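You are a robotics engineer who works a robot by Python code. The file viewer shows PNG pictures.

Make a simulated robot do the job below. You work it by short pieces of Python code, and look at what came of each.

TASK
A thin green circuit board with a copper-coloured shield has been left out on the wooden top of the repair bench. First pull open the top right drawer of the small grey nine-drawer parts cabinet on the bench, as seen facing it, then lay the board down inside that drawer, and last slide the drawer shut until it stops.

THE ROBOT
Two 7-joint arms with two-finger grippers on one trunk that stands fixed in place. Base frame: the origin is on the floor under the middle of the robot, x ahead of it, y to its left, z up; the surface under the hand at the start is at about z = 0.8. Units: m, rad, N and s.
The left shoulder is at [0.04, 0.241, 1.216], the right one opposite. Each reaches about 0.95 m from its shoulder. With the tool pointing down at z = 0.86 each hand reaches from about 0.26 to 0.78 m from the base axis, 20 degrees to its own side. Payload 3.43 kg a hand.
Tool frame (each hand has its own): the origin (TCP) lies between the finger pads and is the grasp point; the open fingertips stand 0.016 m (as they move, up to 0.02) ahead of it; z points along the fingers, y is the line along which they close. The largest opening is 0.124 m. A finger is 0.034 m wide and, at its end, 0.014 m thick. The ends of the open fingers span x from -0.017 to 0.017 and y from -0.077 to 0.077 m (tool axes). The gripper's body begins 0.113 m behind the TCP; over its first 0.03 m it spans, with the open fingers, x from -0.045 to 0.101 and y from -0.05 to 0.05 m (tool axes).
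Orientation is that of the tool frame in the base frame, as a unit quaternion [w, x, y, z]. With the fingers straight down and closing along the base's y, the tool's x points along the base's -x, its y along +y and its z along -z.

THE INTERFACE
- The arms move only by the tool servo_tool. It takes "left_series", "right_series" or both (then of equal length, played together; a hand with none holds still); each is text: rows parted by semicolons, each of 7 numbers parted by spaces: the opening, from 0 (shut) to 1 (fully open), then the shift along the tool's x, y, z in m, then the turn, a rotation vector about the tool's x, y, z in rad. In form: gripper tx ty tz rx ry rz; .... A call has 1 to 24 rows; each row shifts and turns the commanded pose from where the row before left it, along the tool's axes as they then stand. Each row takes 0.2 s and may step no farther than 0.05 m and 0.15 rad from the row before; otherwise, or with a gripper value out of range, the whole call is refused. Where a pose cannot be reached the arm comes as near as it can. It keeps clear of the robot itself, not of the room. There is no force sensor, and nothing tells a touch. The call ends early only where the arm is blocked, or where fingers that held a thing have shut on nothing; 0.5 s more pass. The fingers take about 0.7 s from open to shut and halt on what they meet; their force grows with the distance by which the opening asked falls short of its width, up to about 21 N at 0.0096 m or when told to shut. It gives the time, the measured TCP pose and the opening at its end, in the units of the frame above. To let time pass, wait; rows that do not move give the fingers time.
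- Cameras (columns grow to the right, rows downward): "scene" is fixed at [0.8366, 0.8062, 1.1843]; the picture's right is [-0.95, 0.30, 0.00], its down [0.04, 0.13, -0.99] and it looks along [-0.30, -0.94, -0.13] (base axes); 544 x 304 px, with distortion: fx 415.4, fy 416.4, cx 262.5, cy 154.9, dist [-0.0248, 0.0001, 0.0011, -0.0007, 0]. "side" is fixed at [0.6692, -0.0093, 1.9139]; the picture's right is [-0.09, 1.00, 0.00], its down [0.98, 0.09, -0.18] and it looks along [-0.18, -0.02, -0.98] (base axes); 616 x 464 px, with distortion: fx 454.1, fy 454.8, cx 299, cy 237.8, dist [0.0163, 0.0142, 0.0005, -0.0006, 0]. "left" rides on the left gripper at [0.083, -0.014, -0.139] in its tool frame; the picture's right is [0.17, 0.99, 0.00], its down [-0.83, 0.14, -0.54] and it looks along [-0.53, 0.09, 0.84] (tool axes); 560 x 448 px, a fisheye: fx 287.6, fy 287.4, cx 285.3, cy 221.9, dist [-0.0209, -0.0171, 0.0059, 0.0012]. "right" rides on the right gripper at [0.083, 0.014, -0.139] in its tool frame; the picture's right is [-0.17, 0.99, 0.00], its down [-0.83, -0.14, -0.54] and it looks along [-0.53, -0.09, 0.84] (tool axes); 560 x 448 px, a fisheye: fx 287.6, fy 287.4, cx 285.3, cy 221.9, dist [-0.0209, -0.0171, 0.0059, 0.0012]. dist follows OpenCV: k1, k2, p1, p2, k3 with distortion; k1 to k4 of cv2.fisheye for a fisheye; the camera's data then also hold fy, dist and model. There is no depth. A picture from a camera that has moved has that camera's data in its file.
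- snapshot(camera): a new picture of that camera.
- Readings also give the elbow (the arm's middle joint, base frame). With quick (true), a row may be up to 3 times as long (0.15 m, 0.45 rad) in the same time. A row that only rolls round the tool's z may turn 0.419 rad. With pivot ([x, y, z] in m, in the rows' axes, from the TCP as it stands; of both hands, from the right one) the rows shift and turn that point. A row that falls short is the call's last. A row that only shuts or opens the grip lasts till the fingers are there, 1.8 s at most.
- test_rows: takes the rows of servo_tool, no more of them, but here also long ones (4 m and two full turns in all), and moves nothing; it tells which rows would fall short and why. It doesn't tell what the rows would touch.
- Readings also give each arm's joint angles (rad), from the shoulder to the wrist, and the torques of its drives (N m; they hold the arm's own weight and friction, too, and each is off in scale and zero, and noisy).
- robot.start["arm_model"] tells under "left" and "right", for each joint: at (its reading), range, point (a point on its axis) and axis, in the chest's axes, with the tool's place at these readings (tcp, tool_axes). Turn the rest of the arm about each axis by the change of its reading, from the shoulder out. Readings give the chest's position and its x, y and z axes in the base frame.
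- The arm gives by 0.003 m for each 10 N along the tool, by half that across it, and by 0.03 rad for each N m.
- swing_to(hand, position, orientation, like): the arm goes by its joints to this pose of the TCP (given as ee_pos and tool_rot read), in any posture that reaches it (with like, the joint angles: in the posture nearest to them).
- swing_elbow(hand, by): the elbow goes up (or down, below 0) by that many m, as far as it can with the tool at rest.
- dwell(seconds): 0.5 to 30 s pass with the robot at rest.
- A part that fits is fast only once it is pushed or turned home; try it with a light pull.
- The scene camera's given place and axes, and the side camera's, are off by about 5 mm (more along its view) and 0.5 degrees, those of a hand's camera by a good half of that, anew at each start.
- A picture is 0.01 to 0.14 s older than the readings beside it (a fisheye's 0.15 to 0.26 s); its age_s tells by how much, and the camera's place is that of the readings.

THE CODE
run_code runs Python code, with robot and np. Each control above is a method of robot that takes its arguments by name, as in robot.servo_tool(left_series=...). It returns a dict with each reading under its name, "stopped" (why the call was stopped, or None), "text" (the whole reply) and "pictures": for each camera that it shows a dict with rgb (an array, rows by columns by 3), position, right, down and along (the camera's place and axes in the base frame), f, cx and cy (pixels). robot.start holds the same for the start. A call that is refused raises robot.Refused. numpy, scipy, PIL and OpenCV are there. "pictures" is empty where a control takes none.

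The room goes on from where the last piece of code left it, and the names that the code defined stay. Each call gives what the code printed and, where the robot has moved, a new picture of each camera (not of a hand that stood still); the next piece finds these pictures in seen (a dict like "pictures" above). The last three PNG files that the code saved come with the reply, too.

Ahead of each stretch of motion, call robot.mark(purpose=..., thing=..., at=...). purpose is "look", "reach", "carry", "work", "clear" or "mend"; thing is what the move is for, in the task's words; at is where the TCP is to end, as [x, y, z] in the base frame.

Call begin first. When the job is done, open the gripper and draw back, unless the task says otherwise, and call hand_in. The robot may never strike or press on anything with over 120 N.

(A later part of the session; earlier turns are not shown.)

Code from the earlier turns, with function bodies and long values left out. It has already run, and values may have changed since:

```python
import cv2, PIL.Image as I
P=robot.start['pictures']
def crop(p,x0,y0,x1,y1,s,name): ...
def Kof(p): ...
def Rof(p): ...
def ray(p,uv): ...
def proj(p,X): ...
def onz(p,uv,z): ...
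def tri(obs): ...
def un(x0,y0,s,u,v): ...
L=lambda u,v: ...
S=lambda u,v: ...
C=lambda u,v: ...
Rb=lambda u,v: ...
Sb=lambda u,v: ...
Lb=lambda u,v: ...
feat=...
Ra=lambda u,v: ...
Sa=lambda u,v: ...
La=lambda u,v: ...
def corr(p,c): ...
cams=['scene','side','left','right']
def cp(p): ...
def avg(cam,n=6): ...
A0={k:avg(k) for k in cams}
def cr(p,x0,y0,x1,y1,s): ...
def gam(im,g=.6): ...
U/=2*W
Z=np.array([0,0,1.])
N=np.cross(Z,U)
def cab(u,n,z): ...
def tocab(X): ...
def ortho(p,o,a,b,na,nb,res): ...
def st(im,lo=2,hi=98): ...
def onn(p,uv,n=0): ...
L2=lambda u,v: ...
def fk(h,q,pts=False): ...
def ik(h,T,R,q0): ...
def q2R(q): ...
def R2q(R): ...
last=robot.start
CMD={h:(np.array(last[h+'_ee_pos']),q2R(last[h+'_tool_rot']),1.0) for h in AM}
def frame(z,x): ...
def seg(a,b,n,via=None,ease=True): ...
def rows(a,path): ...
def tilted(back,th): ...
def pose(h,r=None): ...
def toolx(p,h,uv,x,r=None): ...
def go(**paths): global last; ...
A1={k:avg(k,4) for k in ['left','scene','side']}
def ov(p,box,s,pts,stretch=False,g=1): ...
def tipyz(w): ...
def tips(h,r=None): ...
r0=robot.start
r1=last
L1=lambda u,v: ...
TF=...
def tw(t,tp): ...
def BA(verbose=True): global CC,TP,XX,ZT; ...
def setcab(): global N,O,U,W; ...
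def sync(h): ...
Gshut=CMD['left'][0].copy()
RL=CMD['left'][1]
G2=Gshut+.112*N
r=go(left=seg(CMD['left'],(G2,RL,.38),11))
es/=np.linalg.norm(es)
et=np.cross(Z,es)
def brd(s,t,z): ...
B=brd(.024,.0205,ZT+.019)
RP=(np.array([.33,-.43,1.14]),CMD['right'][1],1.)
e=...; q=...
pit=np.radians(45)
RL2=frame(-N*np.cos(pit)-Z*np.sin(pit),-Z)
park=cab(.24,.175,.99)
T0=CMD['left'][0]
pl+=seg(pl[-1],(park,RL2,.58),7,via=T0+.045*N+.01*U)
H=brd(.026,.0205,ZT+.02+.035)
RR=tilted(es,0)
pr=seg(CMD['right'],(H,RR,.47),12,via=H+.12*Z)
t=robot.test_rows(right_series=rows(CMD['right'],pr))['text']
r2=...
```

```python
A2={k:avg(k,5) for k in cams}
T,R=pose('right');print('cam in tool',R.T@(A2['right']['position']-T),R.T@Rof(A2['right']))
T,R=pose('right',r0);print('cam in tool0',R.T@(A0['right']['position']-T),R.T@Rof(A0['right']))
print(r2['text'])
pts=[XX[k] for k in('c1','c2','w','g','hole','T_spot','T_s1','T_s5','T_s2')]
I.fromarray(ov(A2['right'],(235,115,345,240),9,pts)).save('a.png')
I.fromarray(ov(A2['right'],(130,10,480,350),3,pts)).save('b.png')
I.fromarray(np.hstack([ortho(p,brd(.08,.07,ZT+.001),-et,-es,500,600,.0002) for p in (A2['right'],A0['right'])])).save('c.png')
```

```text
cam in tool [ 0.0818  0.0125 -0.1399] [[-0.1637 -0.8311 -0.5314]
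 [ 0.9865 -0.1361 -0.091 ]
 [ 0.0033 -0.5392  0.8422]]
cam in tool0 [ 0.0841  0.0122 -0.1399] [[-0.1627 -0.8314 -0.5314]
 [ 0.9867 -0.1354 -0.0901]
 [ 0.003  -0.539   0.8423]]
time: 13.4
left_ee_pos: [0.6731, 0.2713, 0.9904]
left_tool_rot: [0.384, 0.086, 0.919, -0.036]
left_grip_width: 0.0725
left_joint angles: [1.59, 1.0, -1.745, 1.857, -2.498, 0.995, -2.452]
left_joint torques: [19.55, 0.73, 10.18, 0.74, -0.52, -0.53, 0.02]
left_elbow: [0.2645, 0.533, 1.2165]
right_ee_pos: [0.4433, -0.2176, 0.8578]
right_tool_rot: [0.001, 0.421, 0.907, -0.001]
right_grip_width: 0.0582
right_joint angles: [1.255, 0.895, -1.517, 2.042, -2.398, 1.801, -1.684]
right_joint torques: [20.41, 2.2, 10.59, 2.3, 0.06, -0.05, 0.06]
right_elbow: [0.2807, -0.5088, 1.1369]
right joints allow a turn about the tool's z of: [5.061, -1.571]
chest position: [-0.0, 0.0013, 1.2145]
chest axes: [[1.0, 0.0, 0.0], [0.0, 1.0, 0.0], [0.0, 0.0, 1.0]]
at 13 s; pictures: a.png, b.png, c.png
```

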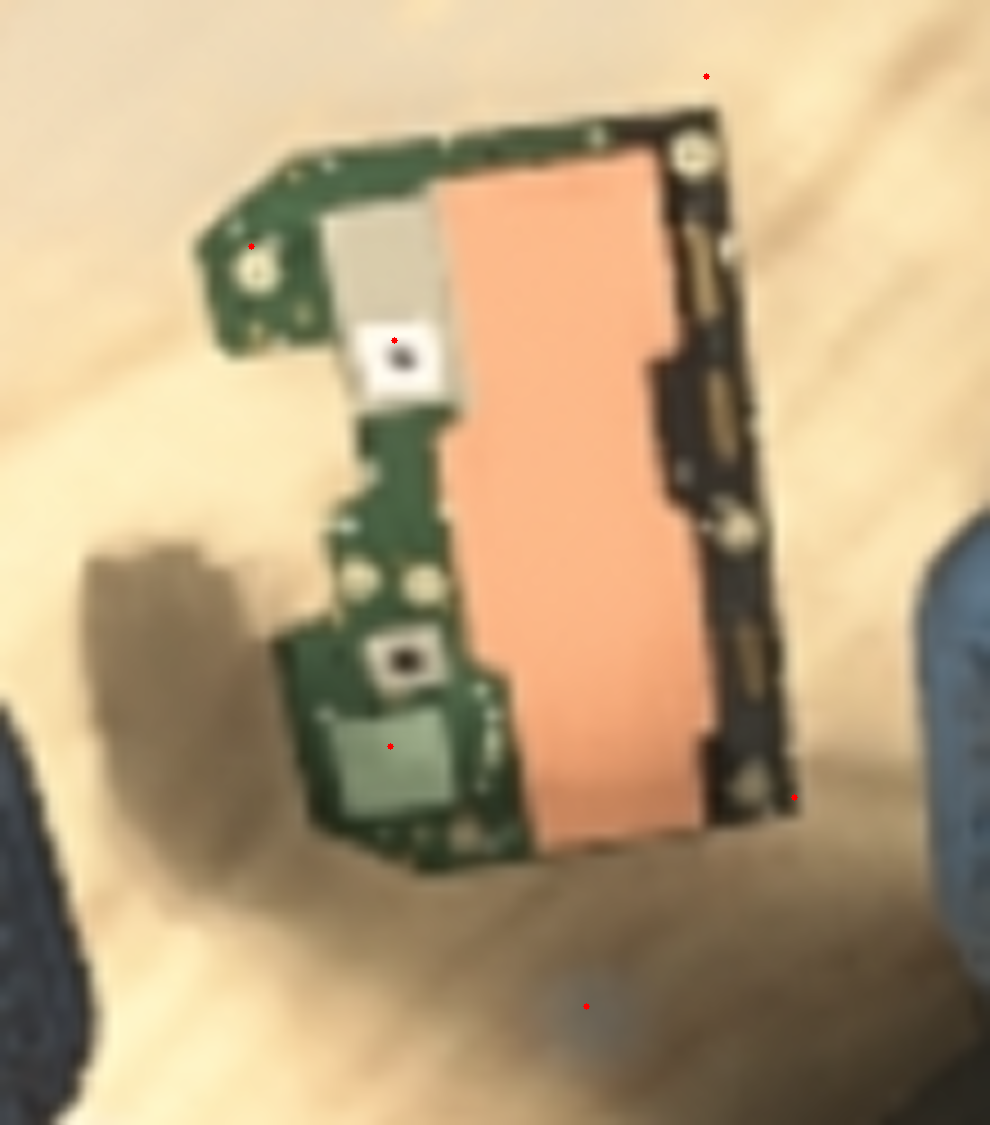

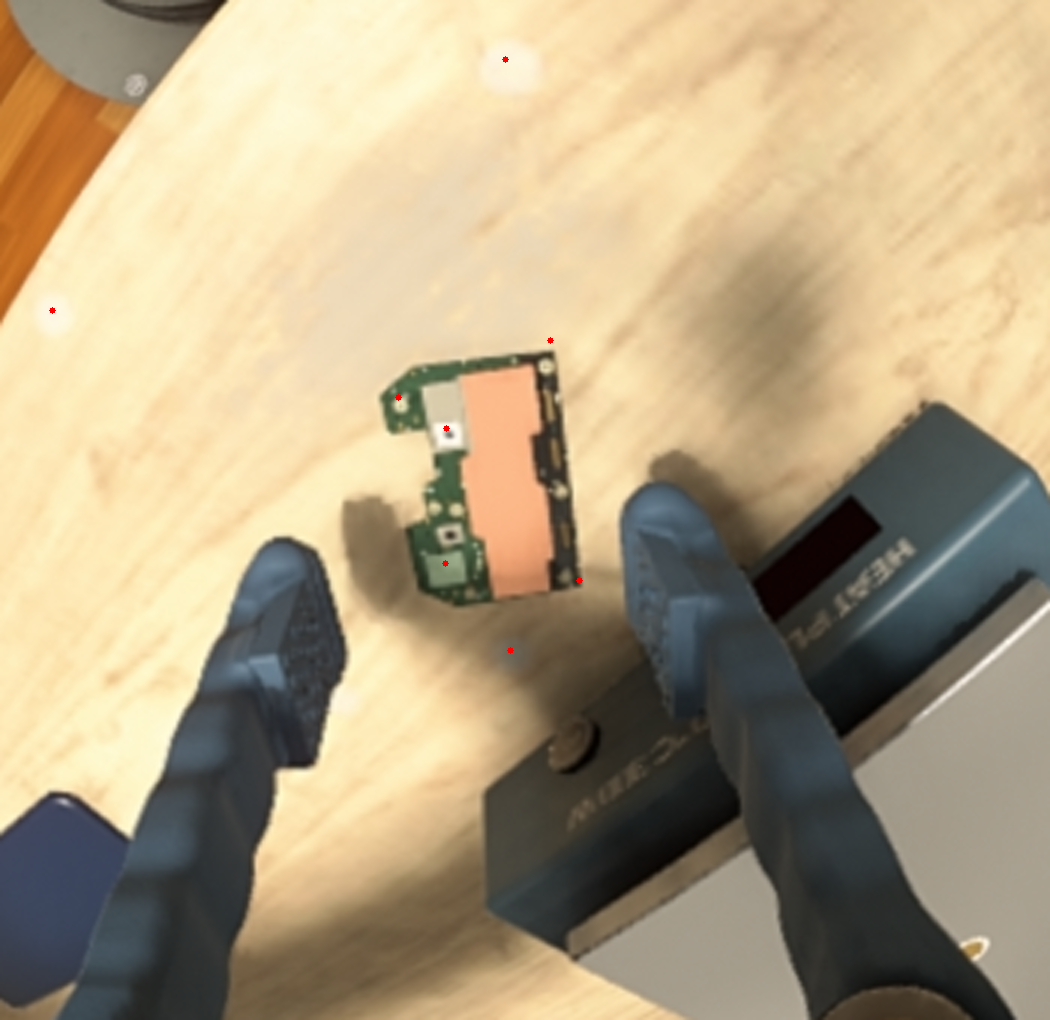

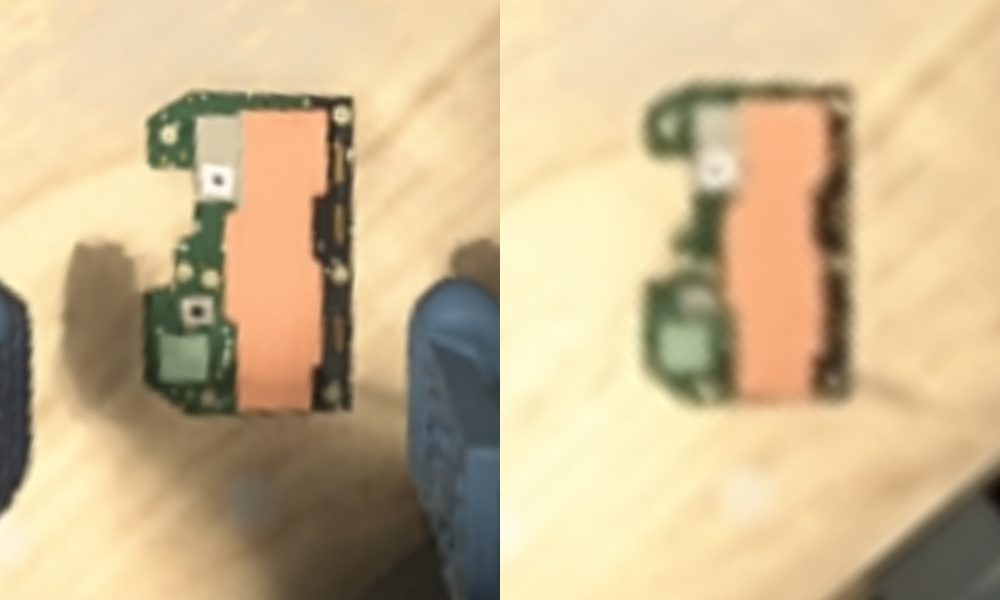

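```python
HE={}
for h in('left','right'):
    T,R=pose(h,r0);HE[h]=(R.T@(P[h]['position']-T),R.T@Rof(P[h]))
def rd(h,p):
    R=Rof(p)@HE[h][1].T;T=p['position']-R@HE[h][0];return {h+'_ee_pos':T,h+'_tool_rot':R2q(R)}
print(rd('right',A2['right']),rd('right',seen['right']),CMD['right'][0]);print(rd('left',A1['left']),r1['left_ee_pos']);print(rd('left',A2['left']),r2['left_ee_pos'])
print('fk',fk('right',r2['right_joint angles'])[0],fk('right',r0['right_joint angles'])[0],r0['right_ee_pos'])
TF=[(t[0],t[1],t[2],rd('left',A1['left']) if t[3] is r1 else t[3],*t[4:]) for t in TF if not(t[0]=='pad1' and t[1]==(-1,-1))]
A2['right']['sig']=.5
R2a=lambda u,v:(A2['right'],un(235,115,9,u,v));R2b=lambda u,v:(A2['right'],un(130,10,3,u,v))
for k,o in {'c1':R2a(803,817),'c2':R2a(718,106),'w':R2a(402,357),'g':R2a(394,762),'hole':R2a(256,269),'T_spot':R2a(590,1020),'T_s1':R2b(511,69),'T_s5':R2b(54,316)}.items(): feat[k].append(o)
BA()
```

```text
{'right_ee_pos': array([ 0.4449, -0.2193,  0.8579]), 'right_tool_rot': [0.0009828455882517346, 0.42148057344183887, 0.9068360882775441, -0.0012121151639030642]} {'right_ee_pos': array([ 0.4449, -0.2193,  0.8579]), 'right_tool_rot': [0.0009828455882517346, 0.42148057344183887, 0.9068360882775441, -0.0012121151639030642]} [ 0.4461 -0.2173  0.8577]
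{'left_ee_pos': array([0.749 , 0.0672, 0.9895]), 'left_tool_rot': [0.41194786108834763, 0.08726683923856486, 0.9062481022942058, -0.03738763969812235]} [0.748, 0.0688, 0.9899]
{'left_ee_pos': array([0.6748, 0.2715, 0.991 ]), 'left_tool_rot': [0.38319798921962106, 0.0859550767816765, 0.9189204207113872, -0.036827791586009365]} [0.6731, 0.2713, 0.9904]
fk [ 0.4433 -0.2167  0.8571] [ 0.3662 -0.1953  1.1421] [0.3666, -0.1958, 1.1419]
ZT 0.8015362754901276 0.000964385750373969 cost 43.98170192932408 {'piv': array([ 0.0147,  0.0382, -0.1062]), 'pad': array([ 0.0126,  0.0563, -0.0227]), 'pad1': array([ 0.0122,  0.0407, -0.0212]), 'tip1': array([0.0126, 0.0491, 0.0124])}
scene [ 0.0021  0.0007 -0.0003 -0.0034  0.0028 -0.0005]
side [ 0.0002  0.0014 -0.0008 -0.0029  0.0061 -0.0036]
left [ 0.001   0.0017  0.0015 -0.0029  0.0024 -0.    ]
right [-0.0014 -0.0017  0.0014 -0.0033  0.0045  0.0005]
c1 [ 0.4798 -0.2252  0.8037] [[0.2, 0.4], [-0.3, -0.1], [0.1, -0.2], [-0.1, -0.1]]
c2 [ 0.4392 -0.177   0.8034] [[-0.1, 0.1], [0.1, 0.4], [-0.3, 0.2], [-0.2, -0.5]]
w [ 0.4296 -0.2073  0.8035] [[-0.0, 0.1], [0.1, -0.0], [0.1, -0.1], [-0.0, 0.1]]
g [ 0.4472 -0.2384  0.8041] [[-0.1, 0.1], [0.0, -0.2], [0.1, -0.1], [0.1, 0.0]]
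hole [ 0.4161 -0.2064  0.8038] [[-0.1, 0.1], [-0.0, -0.0], [-0.1, -0.0], [0.1, -0.2]]
T_spot [ 0.4764 -0.2535  0.8015] [[-0.1, 0.1], [0.1, -0.1], [-0.1, -0.1], [0.1, -0.0]]
T_s1 [ 0.3968 -0.1265  0.8014] [[-0.0, 0.3], [0.1, 0.4], [-0.3, 0.3], [-0.4, -0.6]]
T_s2 [ 0.4088 -0.042   0.8015] [[-0.0, 0.0], [0.2, -0.1], [-0.1, 0.0]]
T_s3 [0.4701 0.3688 0.8015] [[0.1, 0.0], [0.1, -0.1], [-0.2, 0.0]]
T_s4 [0.724  0.01   0.8016] [[-0.1, 0.1], [-0.1, 0.0], [0.3, -0.2]]
T_k [0.7686 0.1742 0.8015] [[0.3, 0.0], [-0.0, -0.1], [0.2, 0.1], [-0.7, -0.1]]
T_s5 [ 0.3296 -0.2264  0.8015] [[-0.1, -0.2], [0.1, -0.0], [-0.2, 0.1], [0.2, -0.1]]
T_corner [0.4417 0.428  0.8014] [[0.2, -0.1], [-0.1, -0.7], [-0.1, 0.7]]
dot [ 0.619  -0.2336  0.8734] [[-0.0, 0.2], [0.0, -0.0], [0.1, -0.2]]
TR [0.8023 0.0034 1.0183] [[-0.8, 0.5], [-0.1, -0.4], [-0.0, 0.2], [1.4, -0.3]]
TL [0.8631 0.3231 1.0191] [[0.2, 0.2], [-0.3, -0.1], [-0.0, 0.1], [0.4, 0.1], [-0.5, -0.1]]
T_BR [0.8034 0.0024 0.8017] [[0.3, -0.4], [-0.1, 0.4], [-0.5, -0.5], [0.4, 0.1]]
T_BL [0.8645 0.3237 0.8016] [[0.2, -0.0], [-0.1, -0.1], [-0.3, 0.0]]
chip [0.8357 0.171  1.0197] [[0.0, -0.4], [0.2, 0.3], [0.0, -0.4], [-0.3, -0.3]]
[('piv', [-0.2, -0.1]), ('piv', [-0.2, 0.3]), ('piv', [-0.2, -0.4]), ('piv', [-0.2, 0.2]), ('pad', [0.6, -0.4]), ('pad', [0.2, -0.3]), ('pad', [0.0, 0.0]), ('pad', [0.6, -0.0]), ('pad', [0.5, -0.0]), ('pad', [0.8, -0.1]), ('pad', [1.2, 0.4]), ('pad', [0.3, 0.3]), ('pad1', [-0.0, -0.0]), ('pad1', [0.0, 0.0]), ('tip1', [-0.1, 0.6]), ('tip1', [0.2, 0.2]), ('tip1', [-0.2, 0.0]), ('tip1', [-0.1, -0.1]), ('tip1', [0.4, 0.5]), ('tip1', [0.4, 0.9]), ('tip1', [0.2, 0.7])]
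at 13 s; pictures: none, as the robot has not moved
```

```python
setcab()
es=XX['c2']-XX['c1'];es[2]=0;es/=np.linalg.norm(es);et=np.cross(Z,es)
Tc,Rc=pose('right',rd('right',A2['right']));CMD['right']=(Tc,CMD['right'][1],CMD['right'][2])
B=brd(.0245,.0208,ZT+.0188);RR=tilted(es,0)
robot.mark(purpose='reach',thing='circuit board',at=B.tolist())
p=seg(CMD['right'],(B+.003*Z,RR,.42),4)+[(B,RR,.42)]
r3=go(right=p)
def jac(h,q):
    q=np.array(q,float);return np.array([(fk(h,q+1e-5*np.eye(7)[i])[0]-fk(h,q)[0])/1e-5 for i in range(7)]).T
print(jac('right',r3['right_joint angles'])[2])
A3=avg('right',4);print(rd('right',A3),B)
I.fromarray(cr(A3,205,130,375,280,6)).save('a.png')
```

```text
[0.8028 0.0029 0.    ] [0.187  0.9824 0.    ] 0.32624079338456907
stopped: None
right [ 0.4468 -0.2186  0.8214] cab [-0.2842  0.3083  0.8214] err [-0.0013  0.0012  0.0011] [ 0.0018 -0.0008 -0.0021] w 0.0534 
 q [1.194, 0.876, -1.539, 1.988, -2.428, 1.73, -1.674] 
 tau [19.52, 3.76, 10.4, 2.71, -0.14, -0.2, 0.08]
[ 0.4069 -0.0081  0.3257  0.1012 -0.      0.0008  0.    ]
{'right_ee_pos': array([ 0.4474, -0.2195,  0.8203]), 'right_tool_rot': [0.00024265974465987415, 0.4216150898535855, 0.9067745709072114, -0.0007312181918424092]} [ 0.4481 -0.2198  0.8203]
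at 15 s; pictures: scene, right, side, a.png
```

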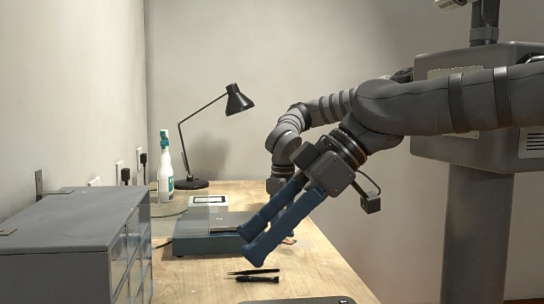

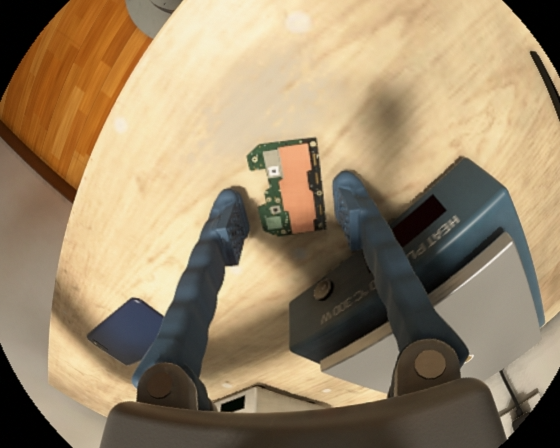

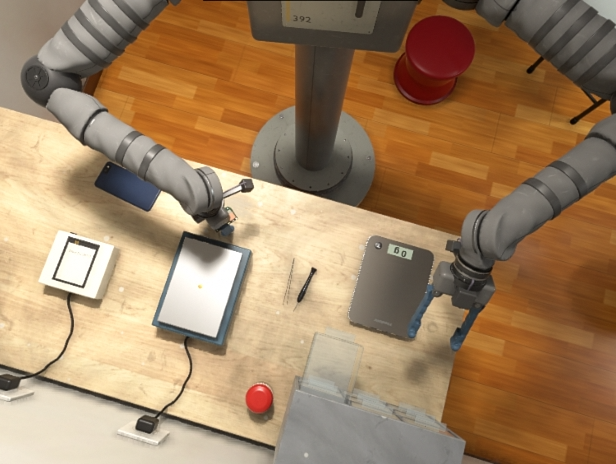

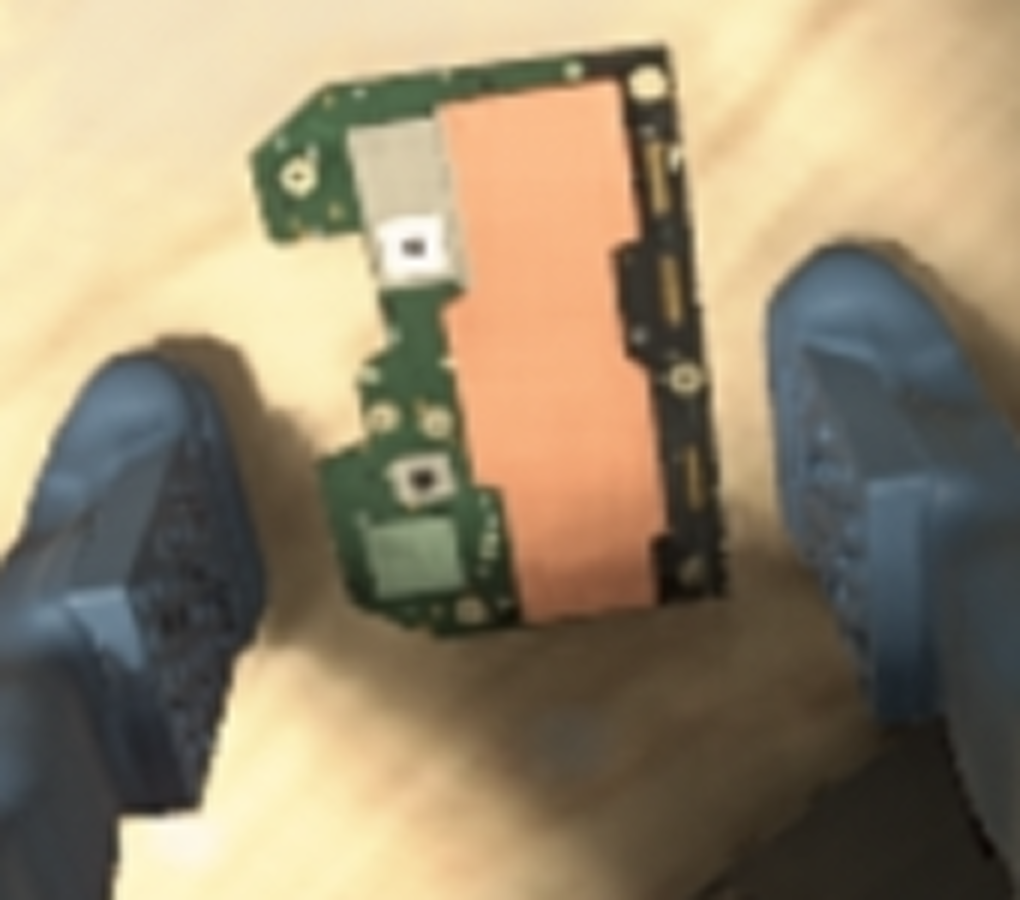

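```python
B2=B-.0015*Z
robot.mark(purpose='reach',thing='circuit board',at=B2.tolist())
r4=go(right=[(B2,RR,.36),(B2,RR,.27)])
A4=avg('right',4);print(rd('right',A4),B2)
I.fromarray(cr(A4,205,130,375,280,6)).save('a.png')
```

```text
stopped: None
right [ 0.4468 -0.2187  0.8213] cab [-0.2843  0.3083  0.8213] err [-0.0013  0.0011  0.0025] [ 0.0018 -0.0008 -0.0003] w 0.0331 
 q [1.194, 0.876, -1.539, 1.988, -2.428, 1.728, -1.674] 
 tau [20.09, 2.96, 10.59, 2.89, -0.02, -0.11, 0.04]
{'right_ee_pos': array([ 0.4474, -0.2197,  0.8202]), 'right_tool_rot': [0.0003516290553371367, 0.421768072679425, 0.9067033722922558, -0.0007509321817063271]} [ 0.4481 -0.2198  0.8188]
at 16 s; pictures: scene, right, side, a.png
```

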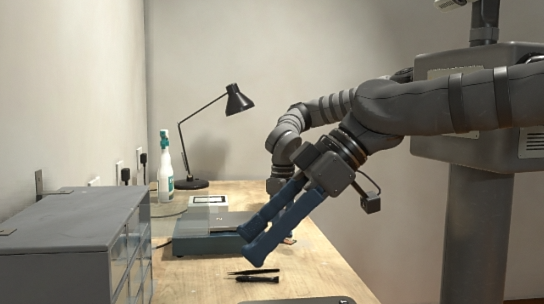

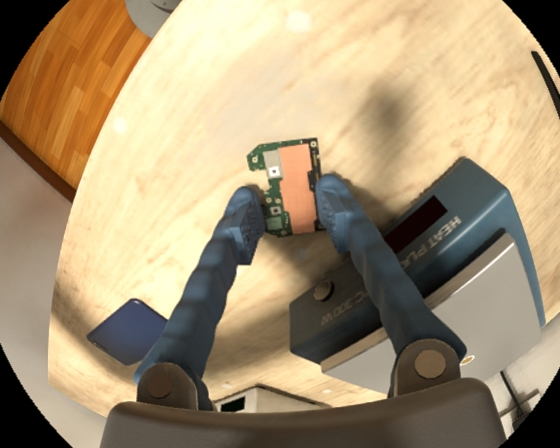

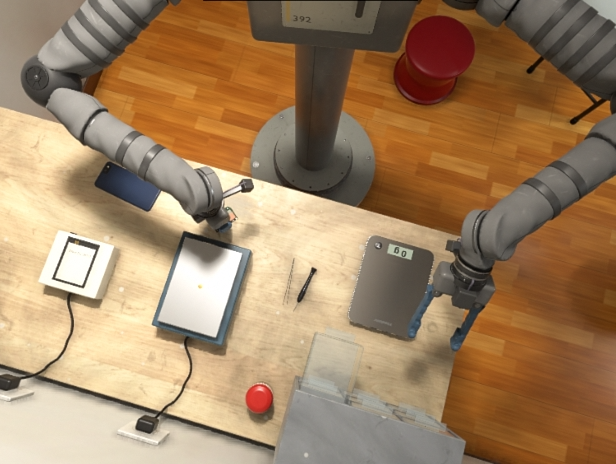

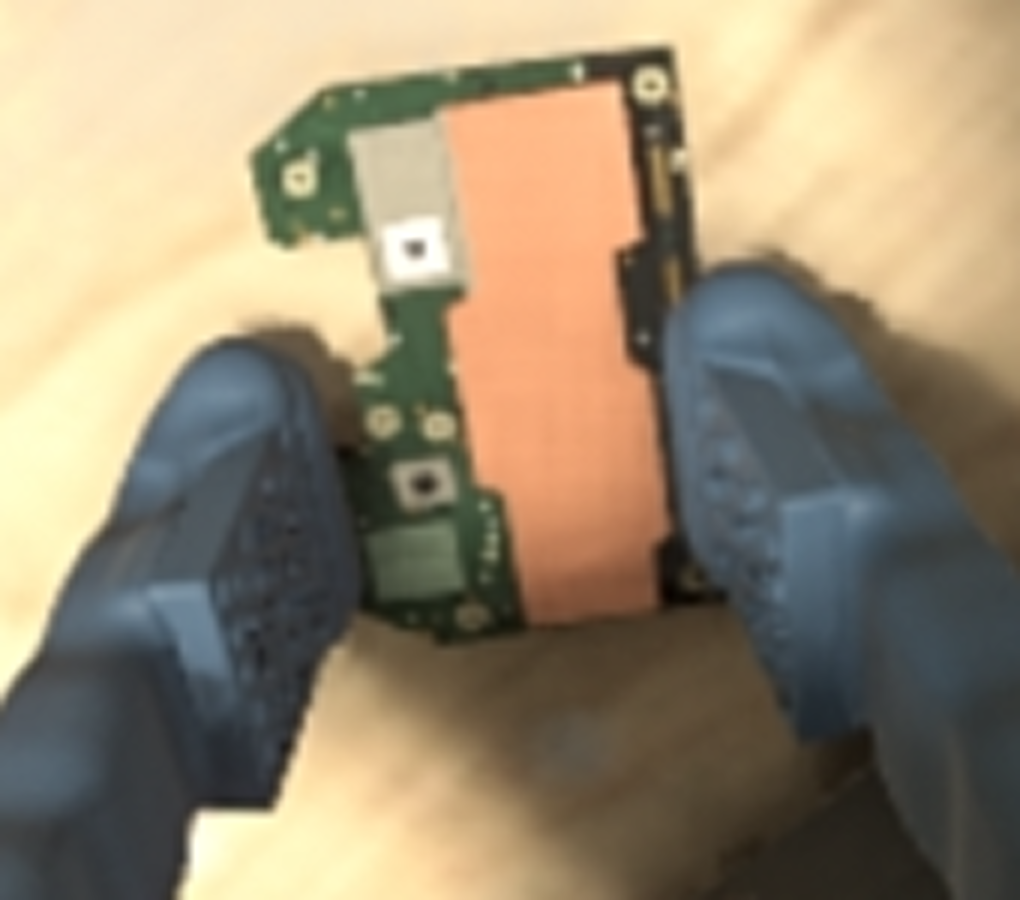

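```python
B3=B2-.003*Z
robot.mark(purpose='mend',thing='circuit board',at=B3.tolist())
r5=go(right=[(B2,RR,.37),(B3,RR,.37),(B3,RR,.37)])
A5=avg('right',4);print(rd('right',A5),B3)
I.fromarray(cr(A5,205,130,375,280,6)).save('a.png')
```

```text
stopped: None
right [ 0.4477 -0.2199  0.8199] cab [-0.2853  0.3072  0.8199] err [-0.0004 -0.0001  0.0041] [ 0.0018 -0.0008 -0.0021] w 0.0457 
 q [1.19, 0.876, -1.538, 1.984, -2.428, 1.723, -1.674] 
 tau [17.59, 3.63, 9.23, 1.32, -0.67, -0.67, -0.01]
{'right_ee_pos': array([ 0.4487, -0.2189,  0.8176]), 'right_tool_rot': [0.0007121571445200612, 0.42161529398224556, 0.9067745195156627, -8.642687698655066e-05]} [ 0.4481 -0.2198  0.8158]
at 17 s; pictures: scene, right, side, a.png
```

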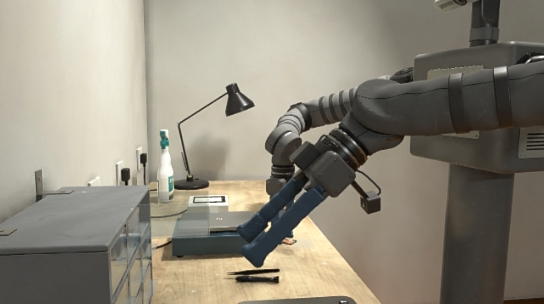

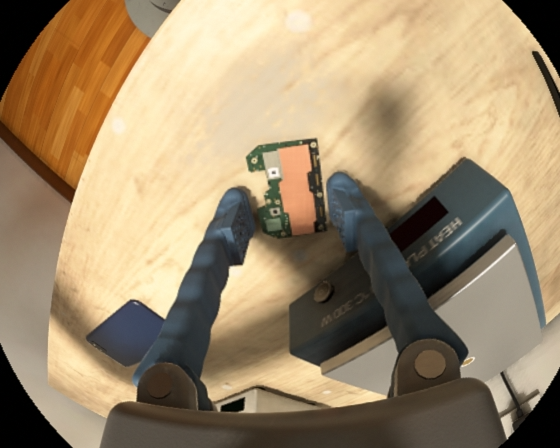

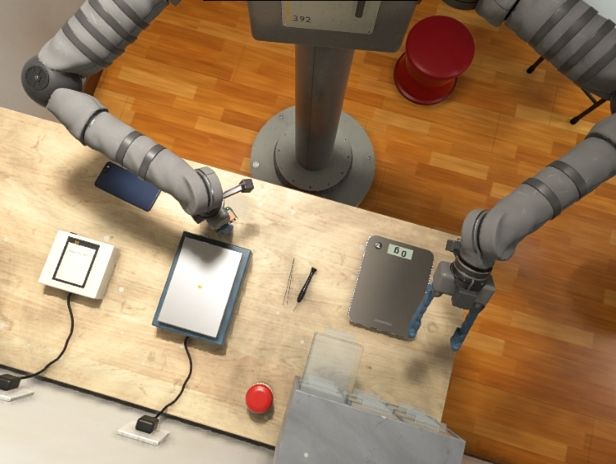

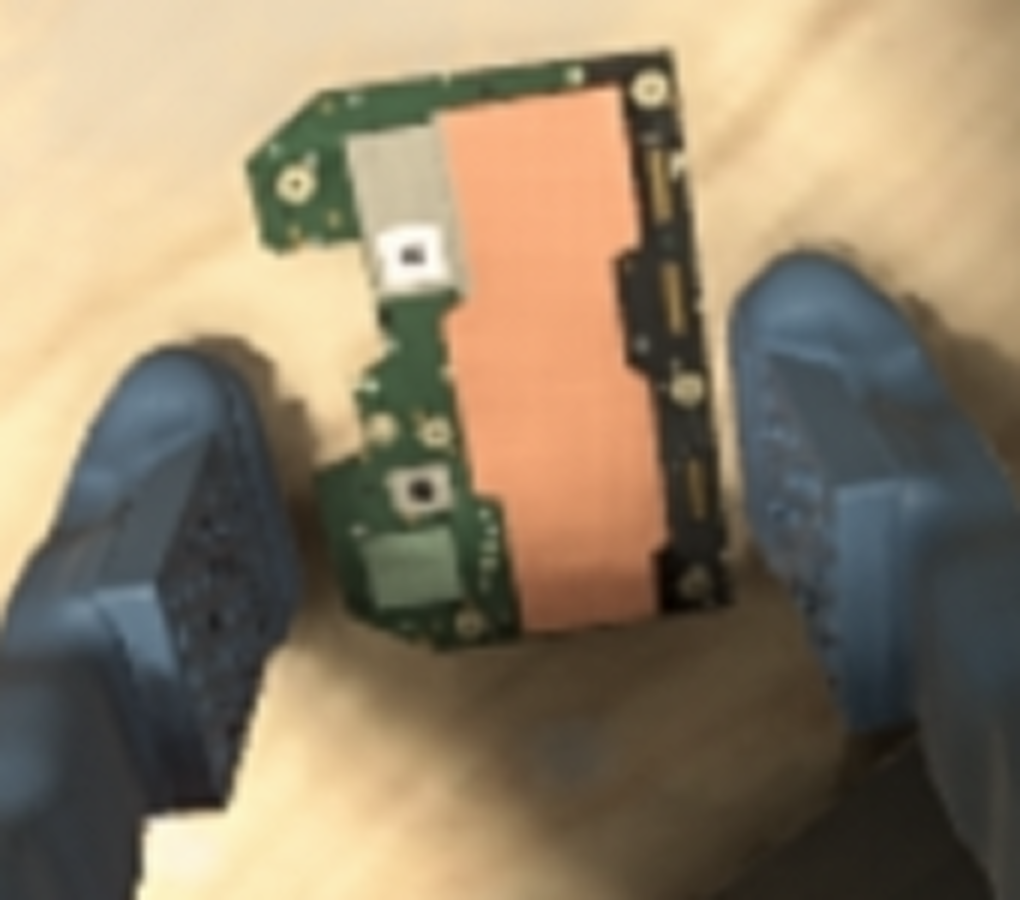

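```python
robot.mark(purpose='reach',thing='circuit board',at=B3.tolist())
r6=go(right=[(B3,RR,.26)])
A6=avg('right',4);print(rd('right',A6),B3)
I.fromarray(cr(A6,205,130,375,280,6)).save('a.png')
```

```text
stopped: None
right [ 0.4481 -0.2199  0.8205] cab [-0.2852  0.3068  0.8205] err [ 0.     -0.0001  0.0047] [ 0.      0.     -0.0039] w 0.0364 
 q [1.189, 0.874, -1.538, 1.983, -2.428, 1.721, -1.676] 
 tau [17.88, 2.85, 8.54, 2.41, -0.35, -0.09, 0.09]
{'right_ee_pos': array([ 0.4497, -0.2192,  0.8177]), 'right_tool_rot': [0.0016890731722838893, 0.42136049583838375, 0.9068907950428663, 0.0012511775126177376]} [ 0.4481 -0.2198  0.8158]
at 18 s; pictures: scene, right, side, a.png
```

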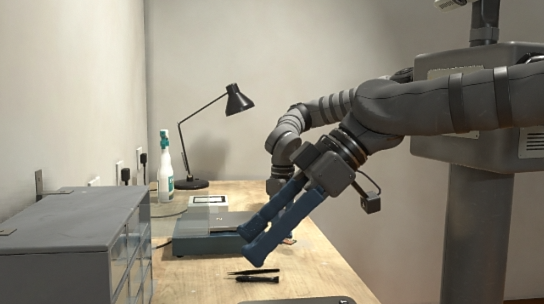

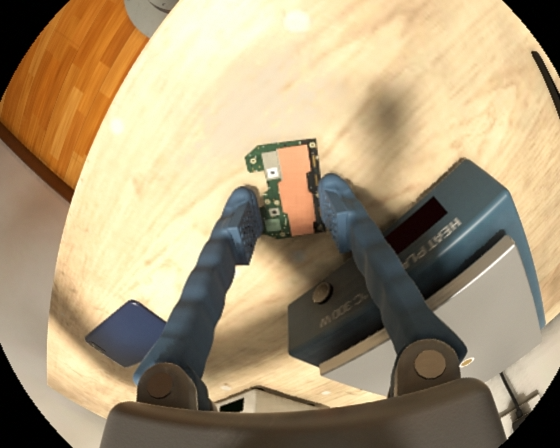

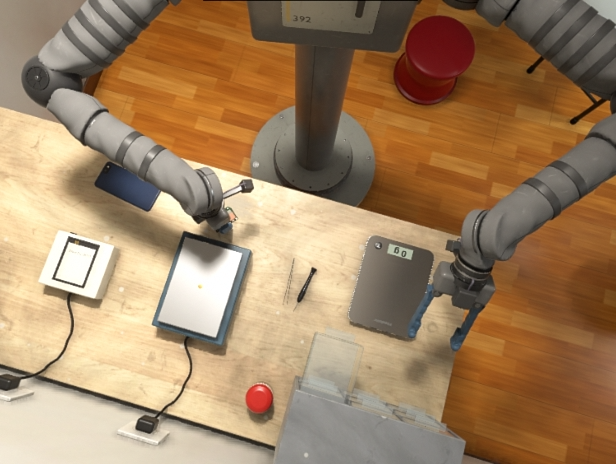

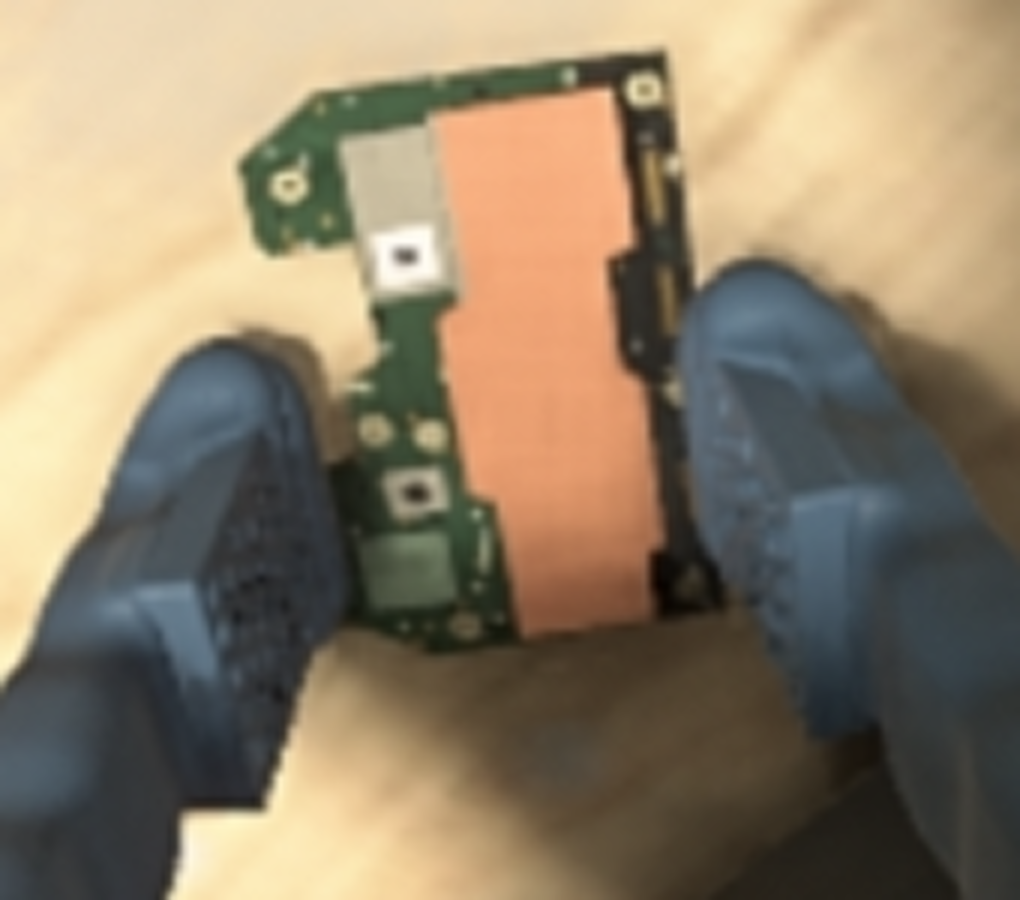

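```python
B4=B3+.016*Z
robot.mark(purpose='carry',thing='circuit board',at=B4.tolist())
r7=go(right=[(B3+.004*Z,RR,.26),(B3+.009*Z,RR,.26),(B4,RR,.26)])
A7=avg('right',4);print(rd('right',A7),B4)
I.fromarray(cr(A7,205,130,375,280,6)).save('a.png')
```

```text
stopped: None
right [ 0.4472 -0.2202  0.8324] cab [-0.2857  0.3076  0.8324] err [-0.0009 -0.0004  0.0006] [ 0.      0.     -0.0039] w 0.0359 
 q [1.215, 0.885, -1.534, 2.002, -2.414, 1.745, -1.681] 
 tau [20.61, 3.04, 10.6, 2.69, 0.07, -0.01, -0.01]
{'right_ee_pos': array([ 0.4486, -0.2196,  0.8313]), 'right_tool_rot': [0.0014048428329952996, 0.4220795966605346, 0.9065570235275133, 0.001097083602375133]} [ 0.4481 -0.2198  0.8318]
at 19 s; pictures: scene, right, side, a.png
```

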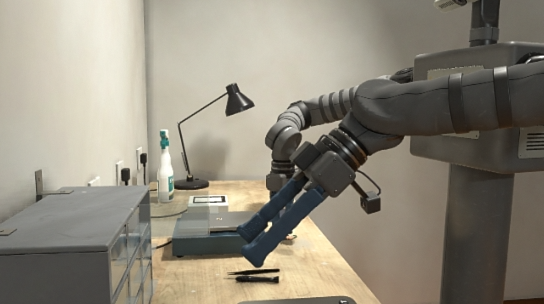

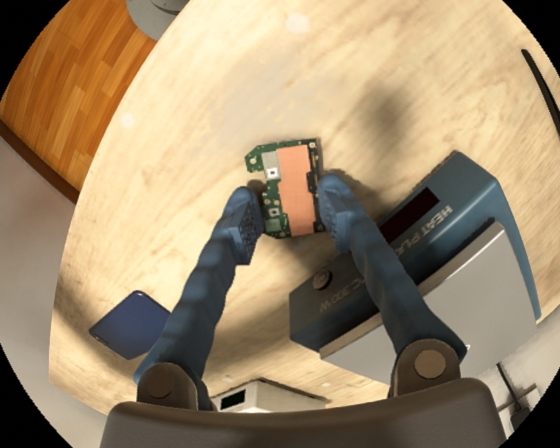

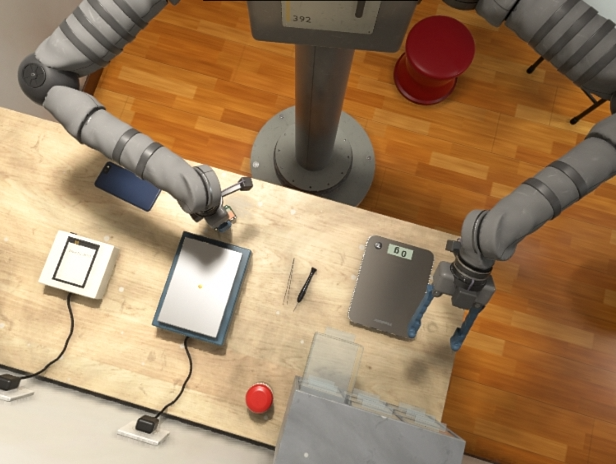

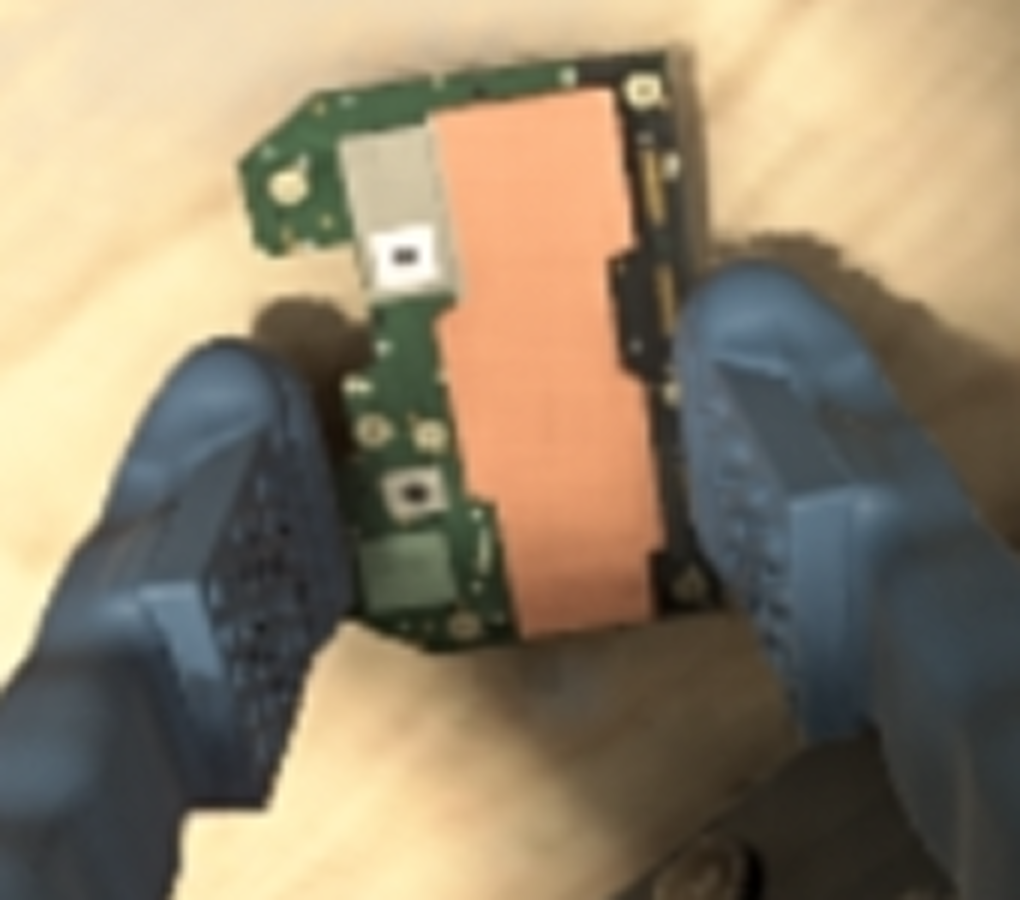

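```python
last=robot.dwell(seconds=1.5);print(last['right_grip_width'],last['right_ee_pos'])
A8=avg('right',4)
g=lambda p,b:cv2.cvtColor(p['rgb'][b[1]:b[3],b[0]:b[2]],cv2.COLOR_RGB2GRAY).astype(np.float32)
def shift(p,q,b):
    M=np.eye(2,3,dtype=np.float32);_,M=cv2.findTransformECC(g(p,b),g(q,b),M,cv2.MOTION_TRANSLATION,(3,100,1e-6),None,3);return M[:,2]
for b in [(262,148,310,185),(266,200,310,232),(222,195,255,250),(325,185,355,240)]: print(shift(A6,A7,b),shift(A7,A8,b))
box=[cab(u,n,z) for u in(.008,.106) for n in(0,.111) for z in(.952,1.010)]
I.fromarray(ov(A2['scene'],(120,170,230,250),9,box)).save('a.png')
I.fromarray(ov(A2['side'],(285,315,375,405),10,box)).save('b.png')
I.fromarray(ov(A2['left'],(15,135,195,260),6,box)).save('c.png')
T,R=pose('right',rd('right',A8))
for q in [(668,48),(238,165),(728,608),(428,655)]:
    o,d=ray(cp(A8),un(205,130,6,*q));o=R.T@(o-T);d=R.T@d;print(o+d*(.016-o[2])/d[2])
```

```text
0.0359 [0.4474, -0.2202, 0.8324]
[-0.1623 -0.0852] [ 0.009  -0.0555]
[-0.1334  0.0945] [-0.0128  0.0267]
[0.4857 0.0867] [0.0103 0.0232]
[-0.5096  0.3941] [-0.0767  0.0365]
[0.0391 0.0207 0.016 ]
[ 0.0342 -0.0208  0.016 ]
[-0.024   0.0203  0.016 ]
[-0.0249 -0.0131  0.016 ]
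at 21 s; pictures: scene, side, a.png, b.png, c.png
```

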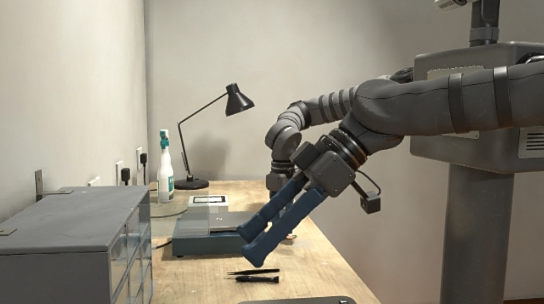

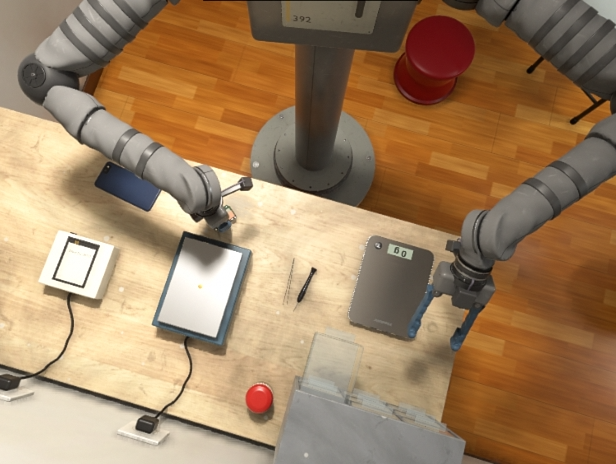

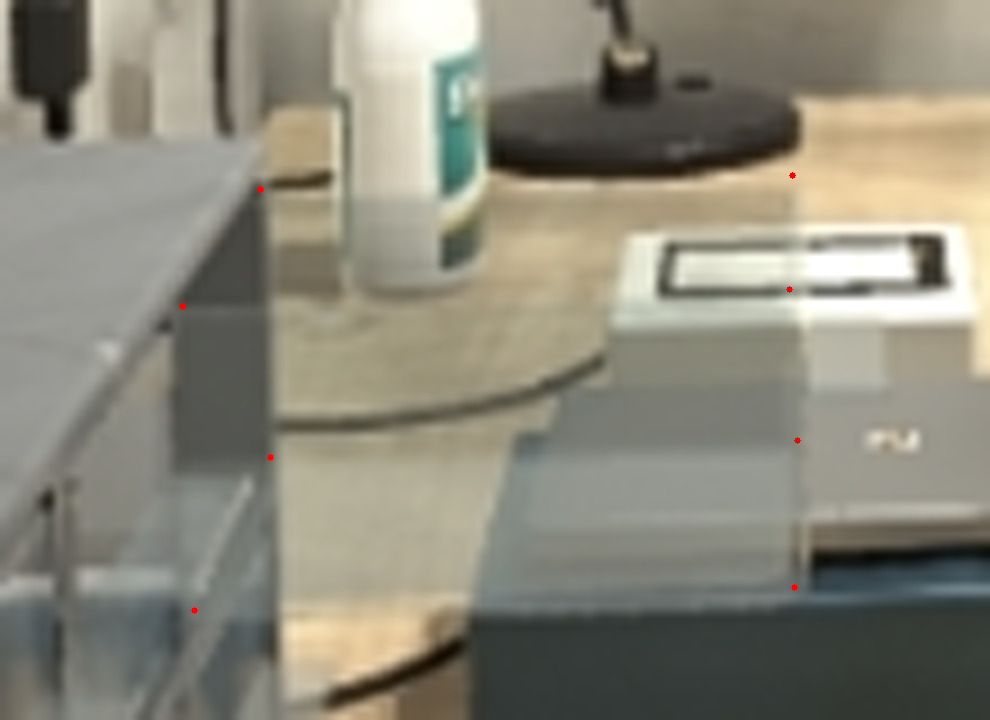

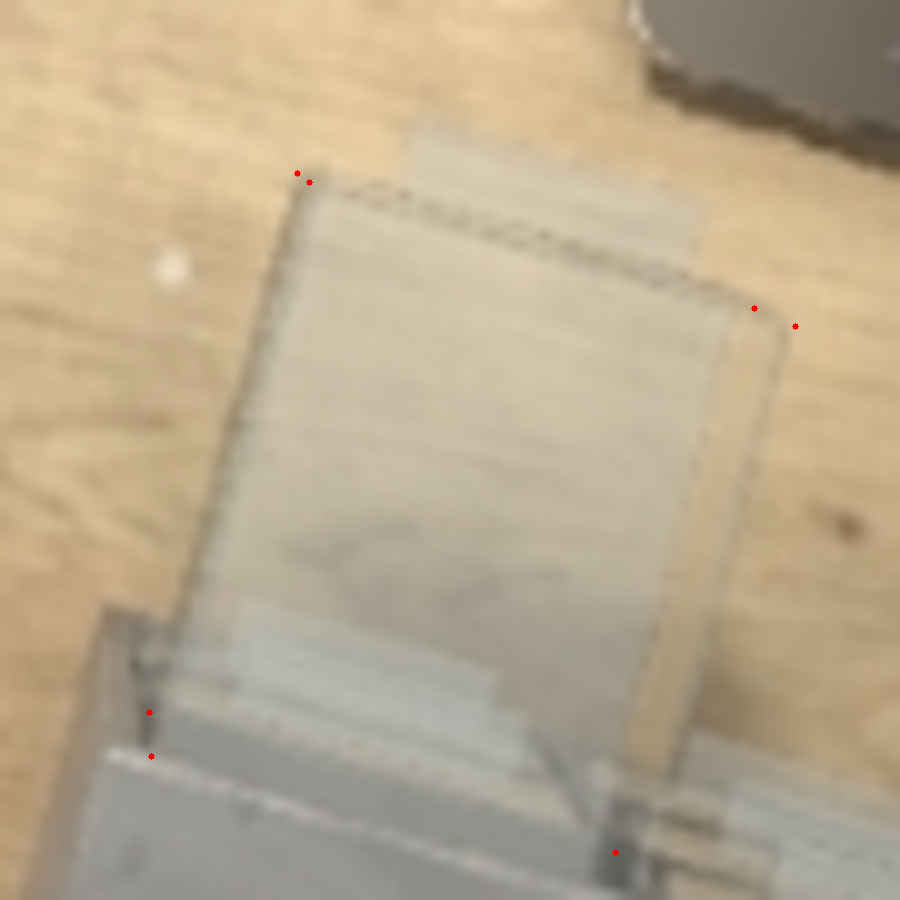

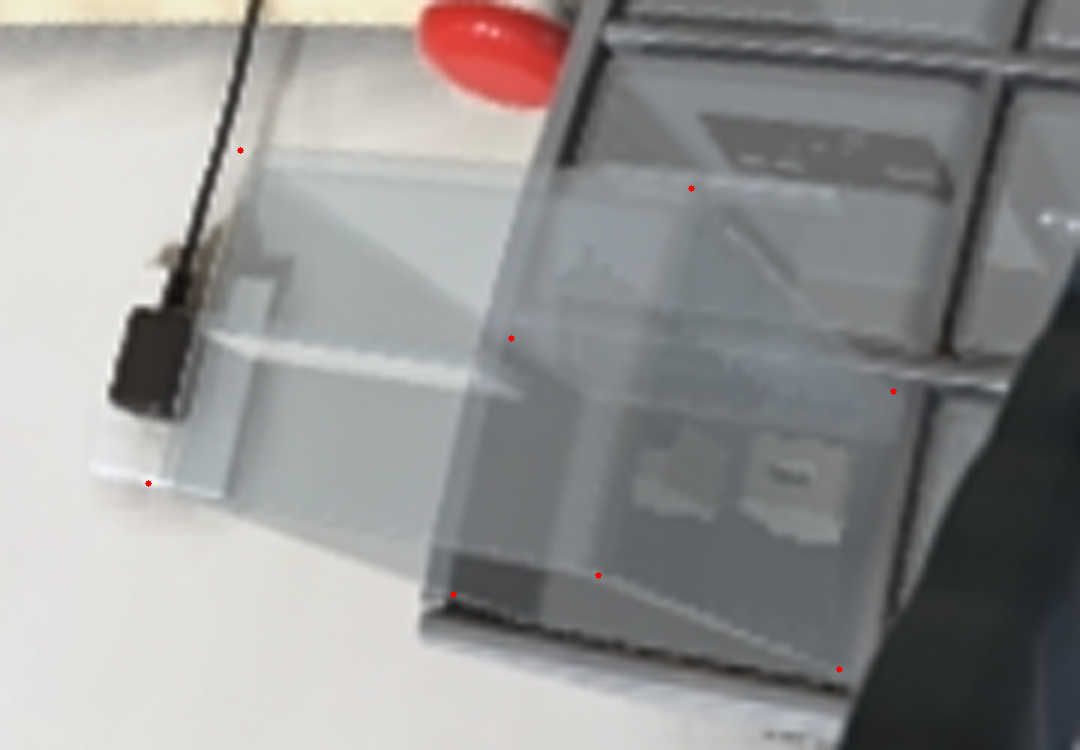

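```python
for th in (19,20,21,22,23):
    RD=tilted(N,th);HV=cab(.057,.072,1.052)
    path=seg(CMD['right'],(HV,RD,.26),20,via=[.47,-.19,1.12])
    t=robot.test_rows(right_series=rows(CMD['right'],path+seg(path[-1],(cab(.059,.068,.977),RD,.26),3)))['text'];print(th,t)
    if t.startswith('every'): break
th+=1;RD=tilted(N,th)
path=seg(CMD['right'],(HV,RD,.26),20,via=[.47,-.19,1.12])
print([tocab(p[0]+p[1]@[.039,0,.019]).round(3) for p in path[-7:]])
if t.startswith('every'):
    robot.mark(purpose='carry',thing='circuit board',at=HV.tolist())
    r9=go(right=path)
    A9={k:avg(k,4) for k in cams};print(tocab(rd('right',A9['right'])['right_ee_pos']))
    box=[cab(u,n,z) for u in(.009,.105) for n in(0,.112) for z in(.952,1.010)]
    I.fromarray(ov(A9['right'],(170,80,410,320),5,box)).save('a.png')
    I.fromarray(ov(A9['side'],(285,305,375,405),10,box)).save('b.png')
    I.fromarray(ov(A9['scene'],(120,140,230,250),9,box)).save('c.png')
```

```text
19 right hand would fall short: row 20 (row 20: joint 2 at its end (1 is at the shoulder); short by 0.01 m and 0.017 rad; no clear posture reaches the last pose from here; it does with the tool turned by [0.14, -0.209, 0.052] rad about the base axes)
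20 right hand would fall short: row 20 (row 20: joint 2 at its end (1 is at the shoulder); short by 0.005 m and 0.0 rad; no clear posture reaches the last pose from here; it does with the tool turned by [0.14, -0.209, 0.07] rad about the base axes)
21 every row is in reach
[array([-0.081,  0.206,  1.034]), array([-0.057,  0.187,  1.035]), array([-0.032,  0.168,  1.034]), array([-0.007,  0.15 ,  1.032]), array([0.016, 0.132, 1.028]), array([0.038, 0.116, 1.024]), array([0.057, 0.101, 1.02 ])]
stopped: None
right [0.7404 0.0736 1.0513] cab [0.0578 0.0746 1.0513] err [-0.0024  0.0012 -0.0007] [ 0.0044 -0.0005  0.0008] w 0.0359 
 q [1.679, -0.319, -1.606, 0.374, -2.279, 1.679, -2.751] 
 tau [29.3, 2.16, 3.59, -0.15, -0.61, -0.54, 0.06]
[0.0603 0.0748 1.0497]
at 25 s; pictures: scene, right, side, a.png, b.png, c.png
```

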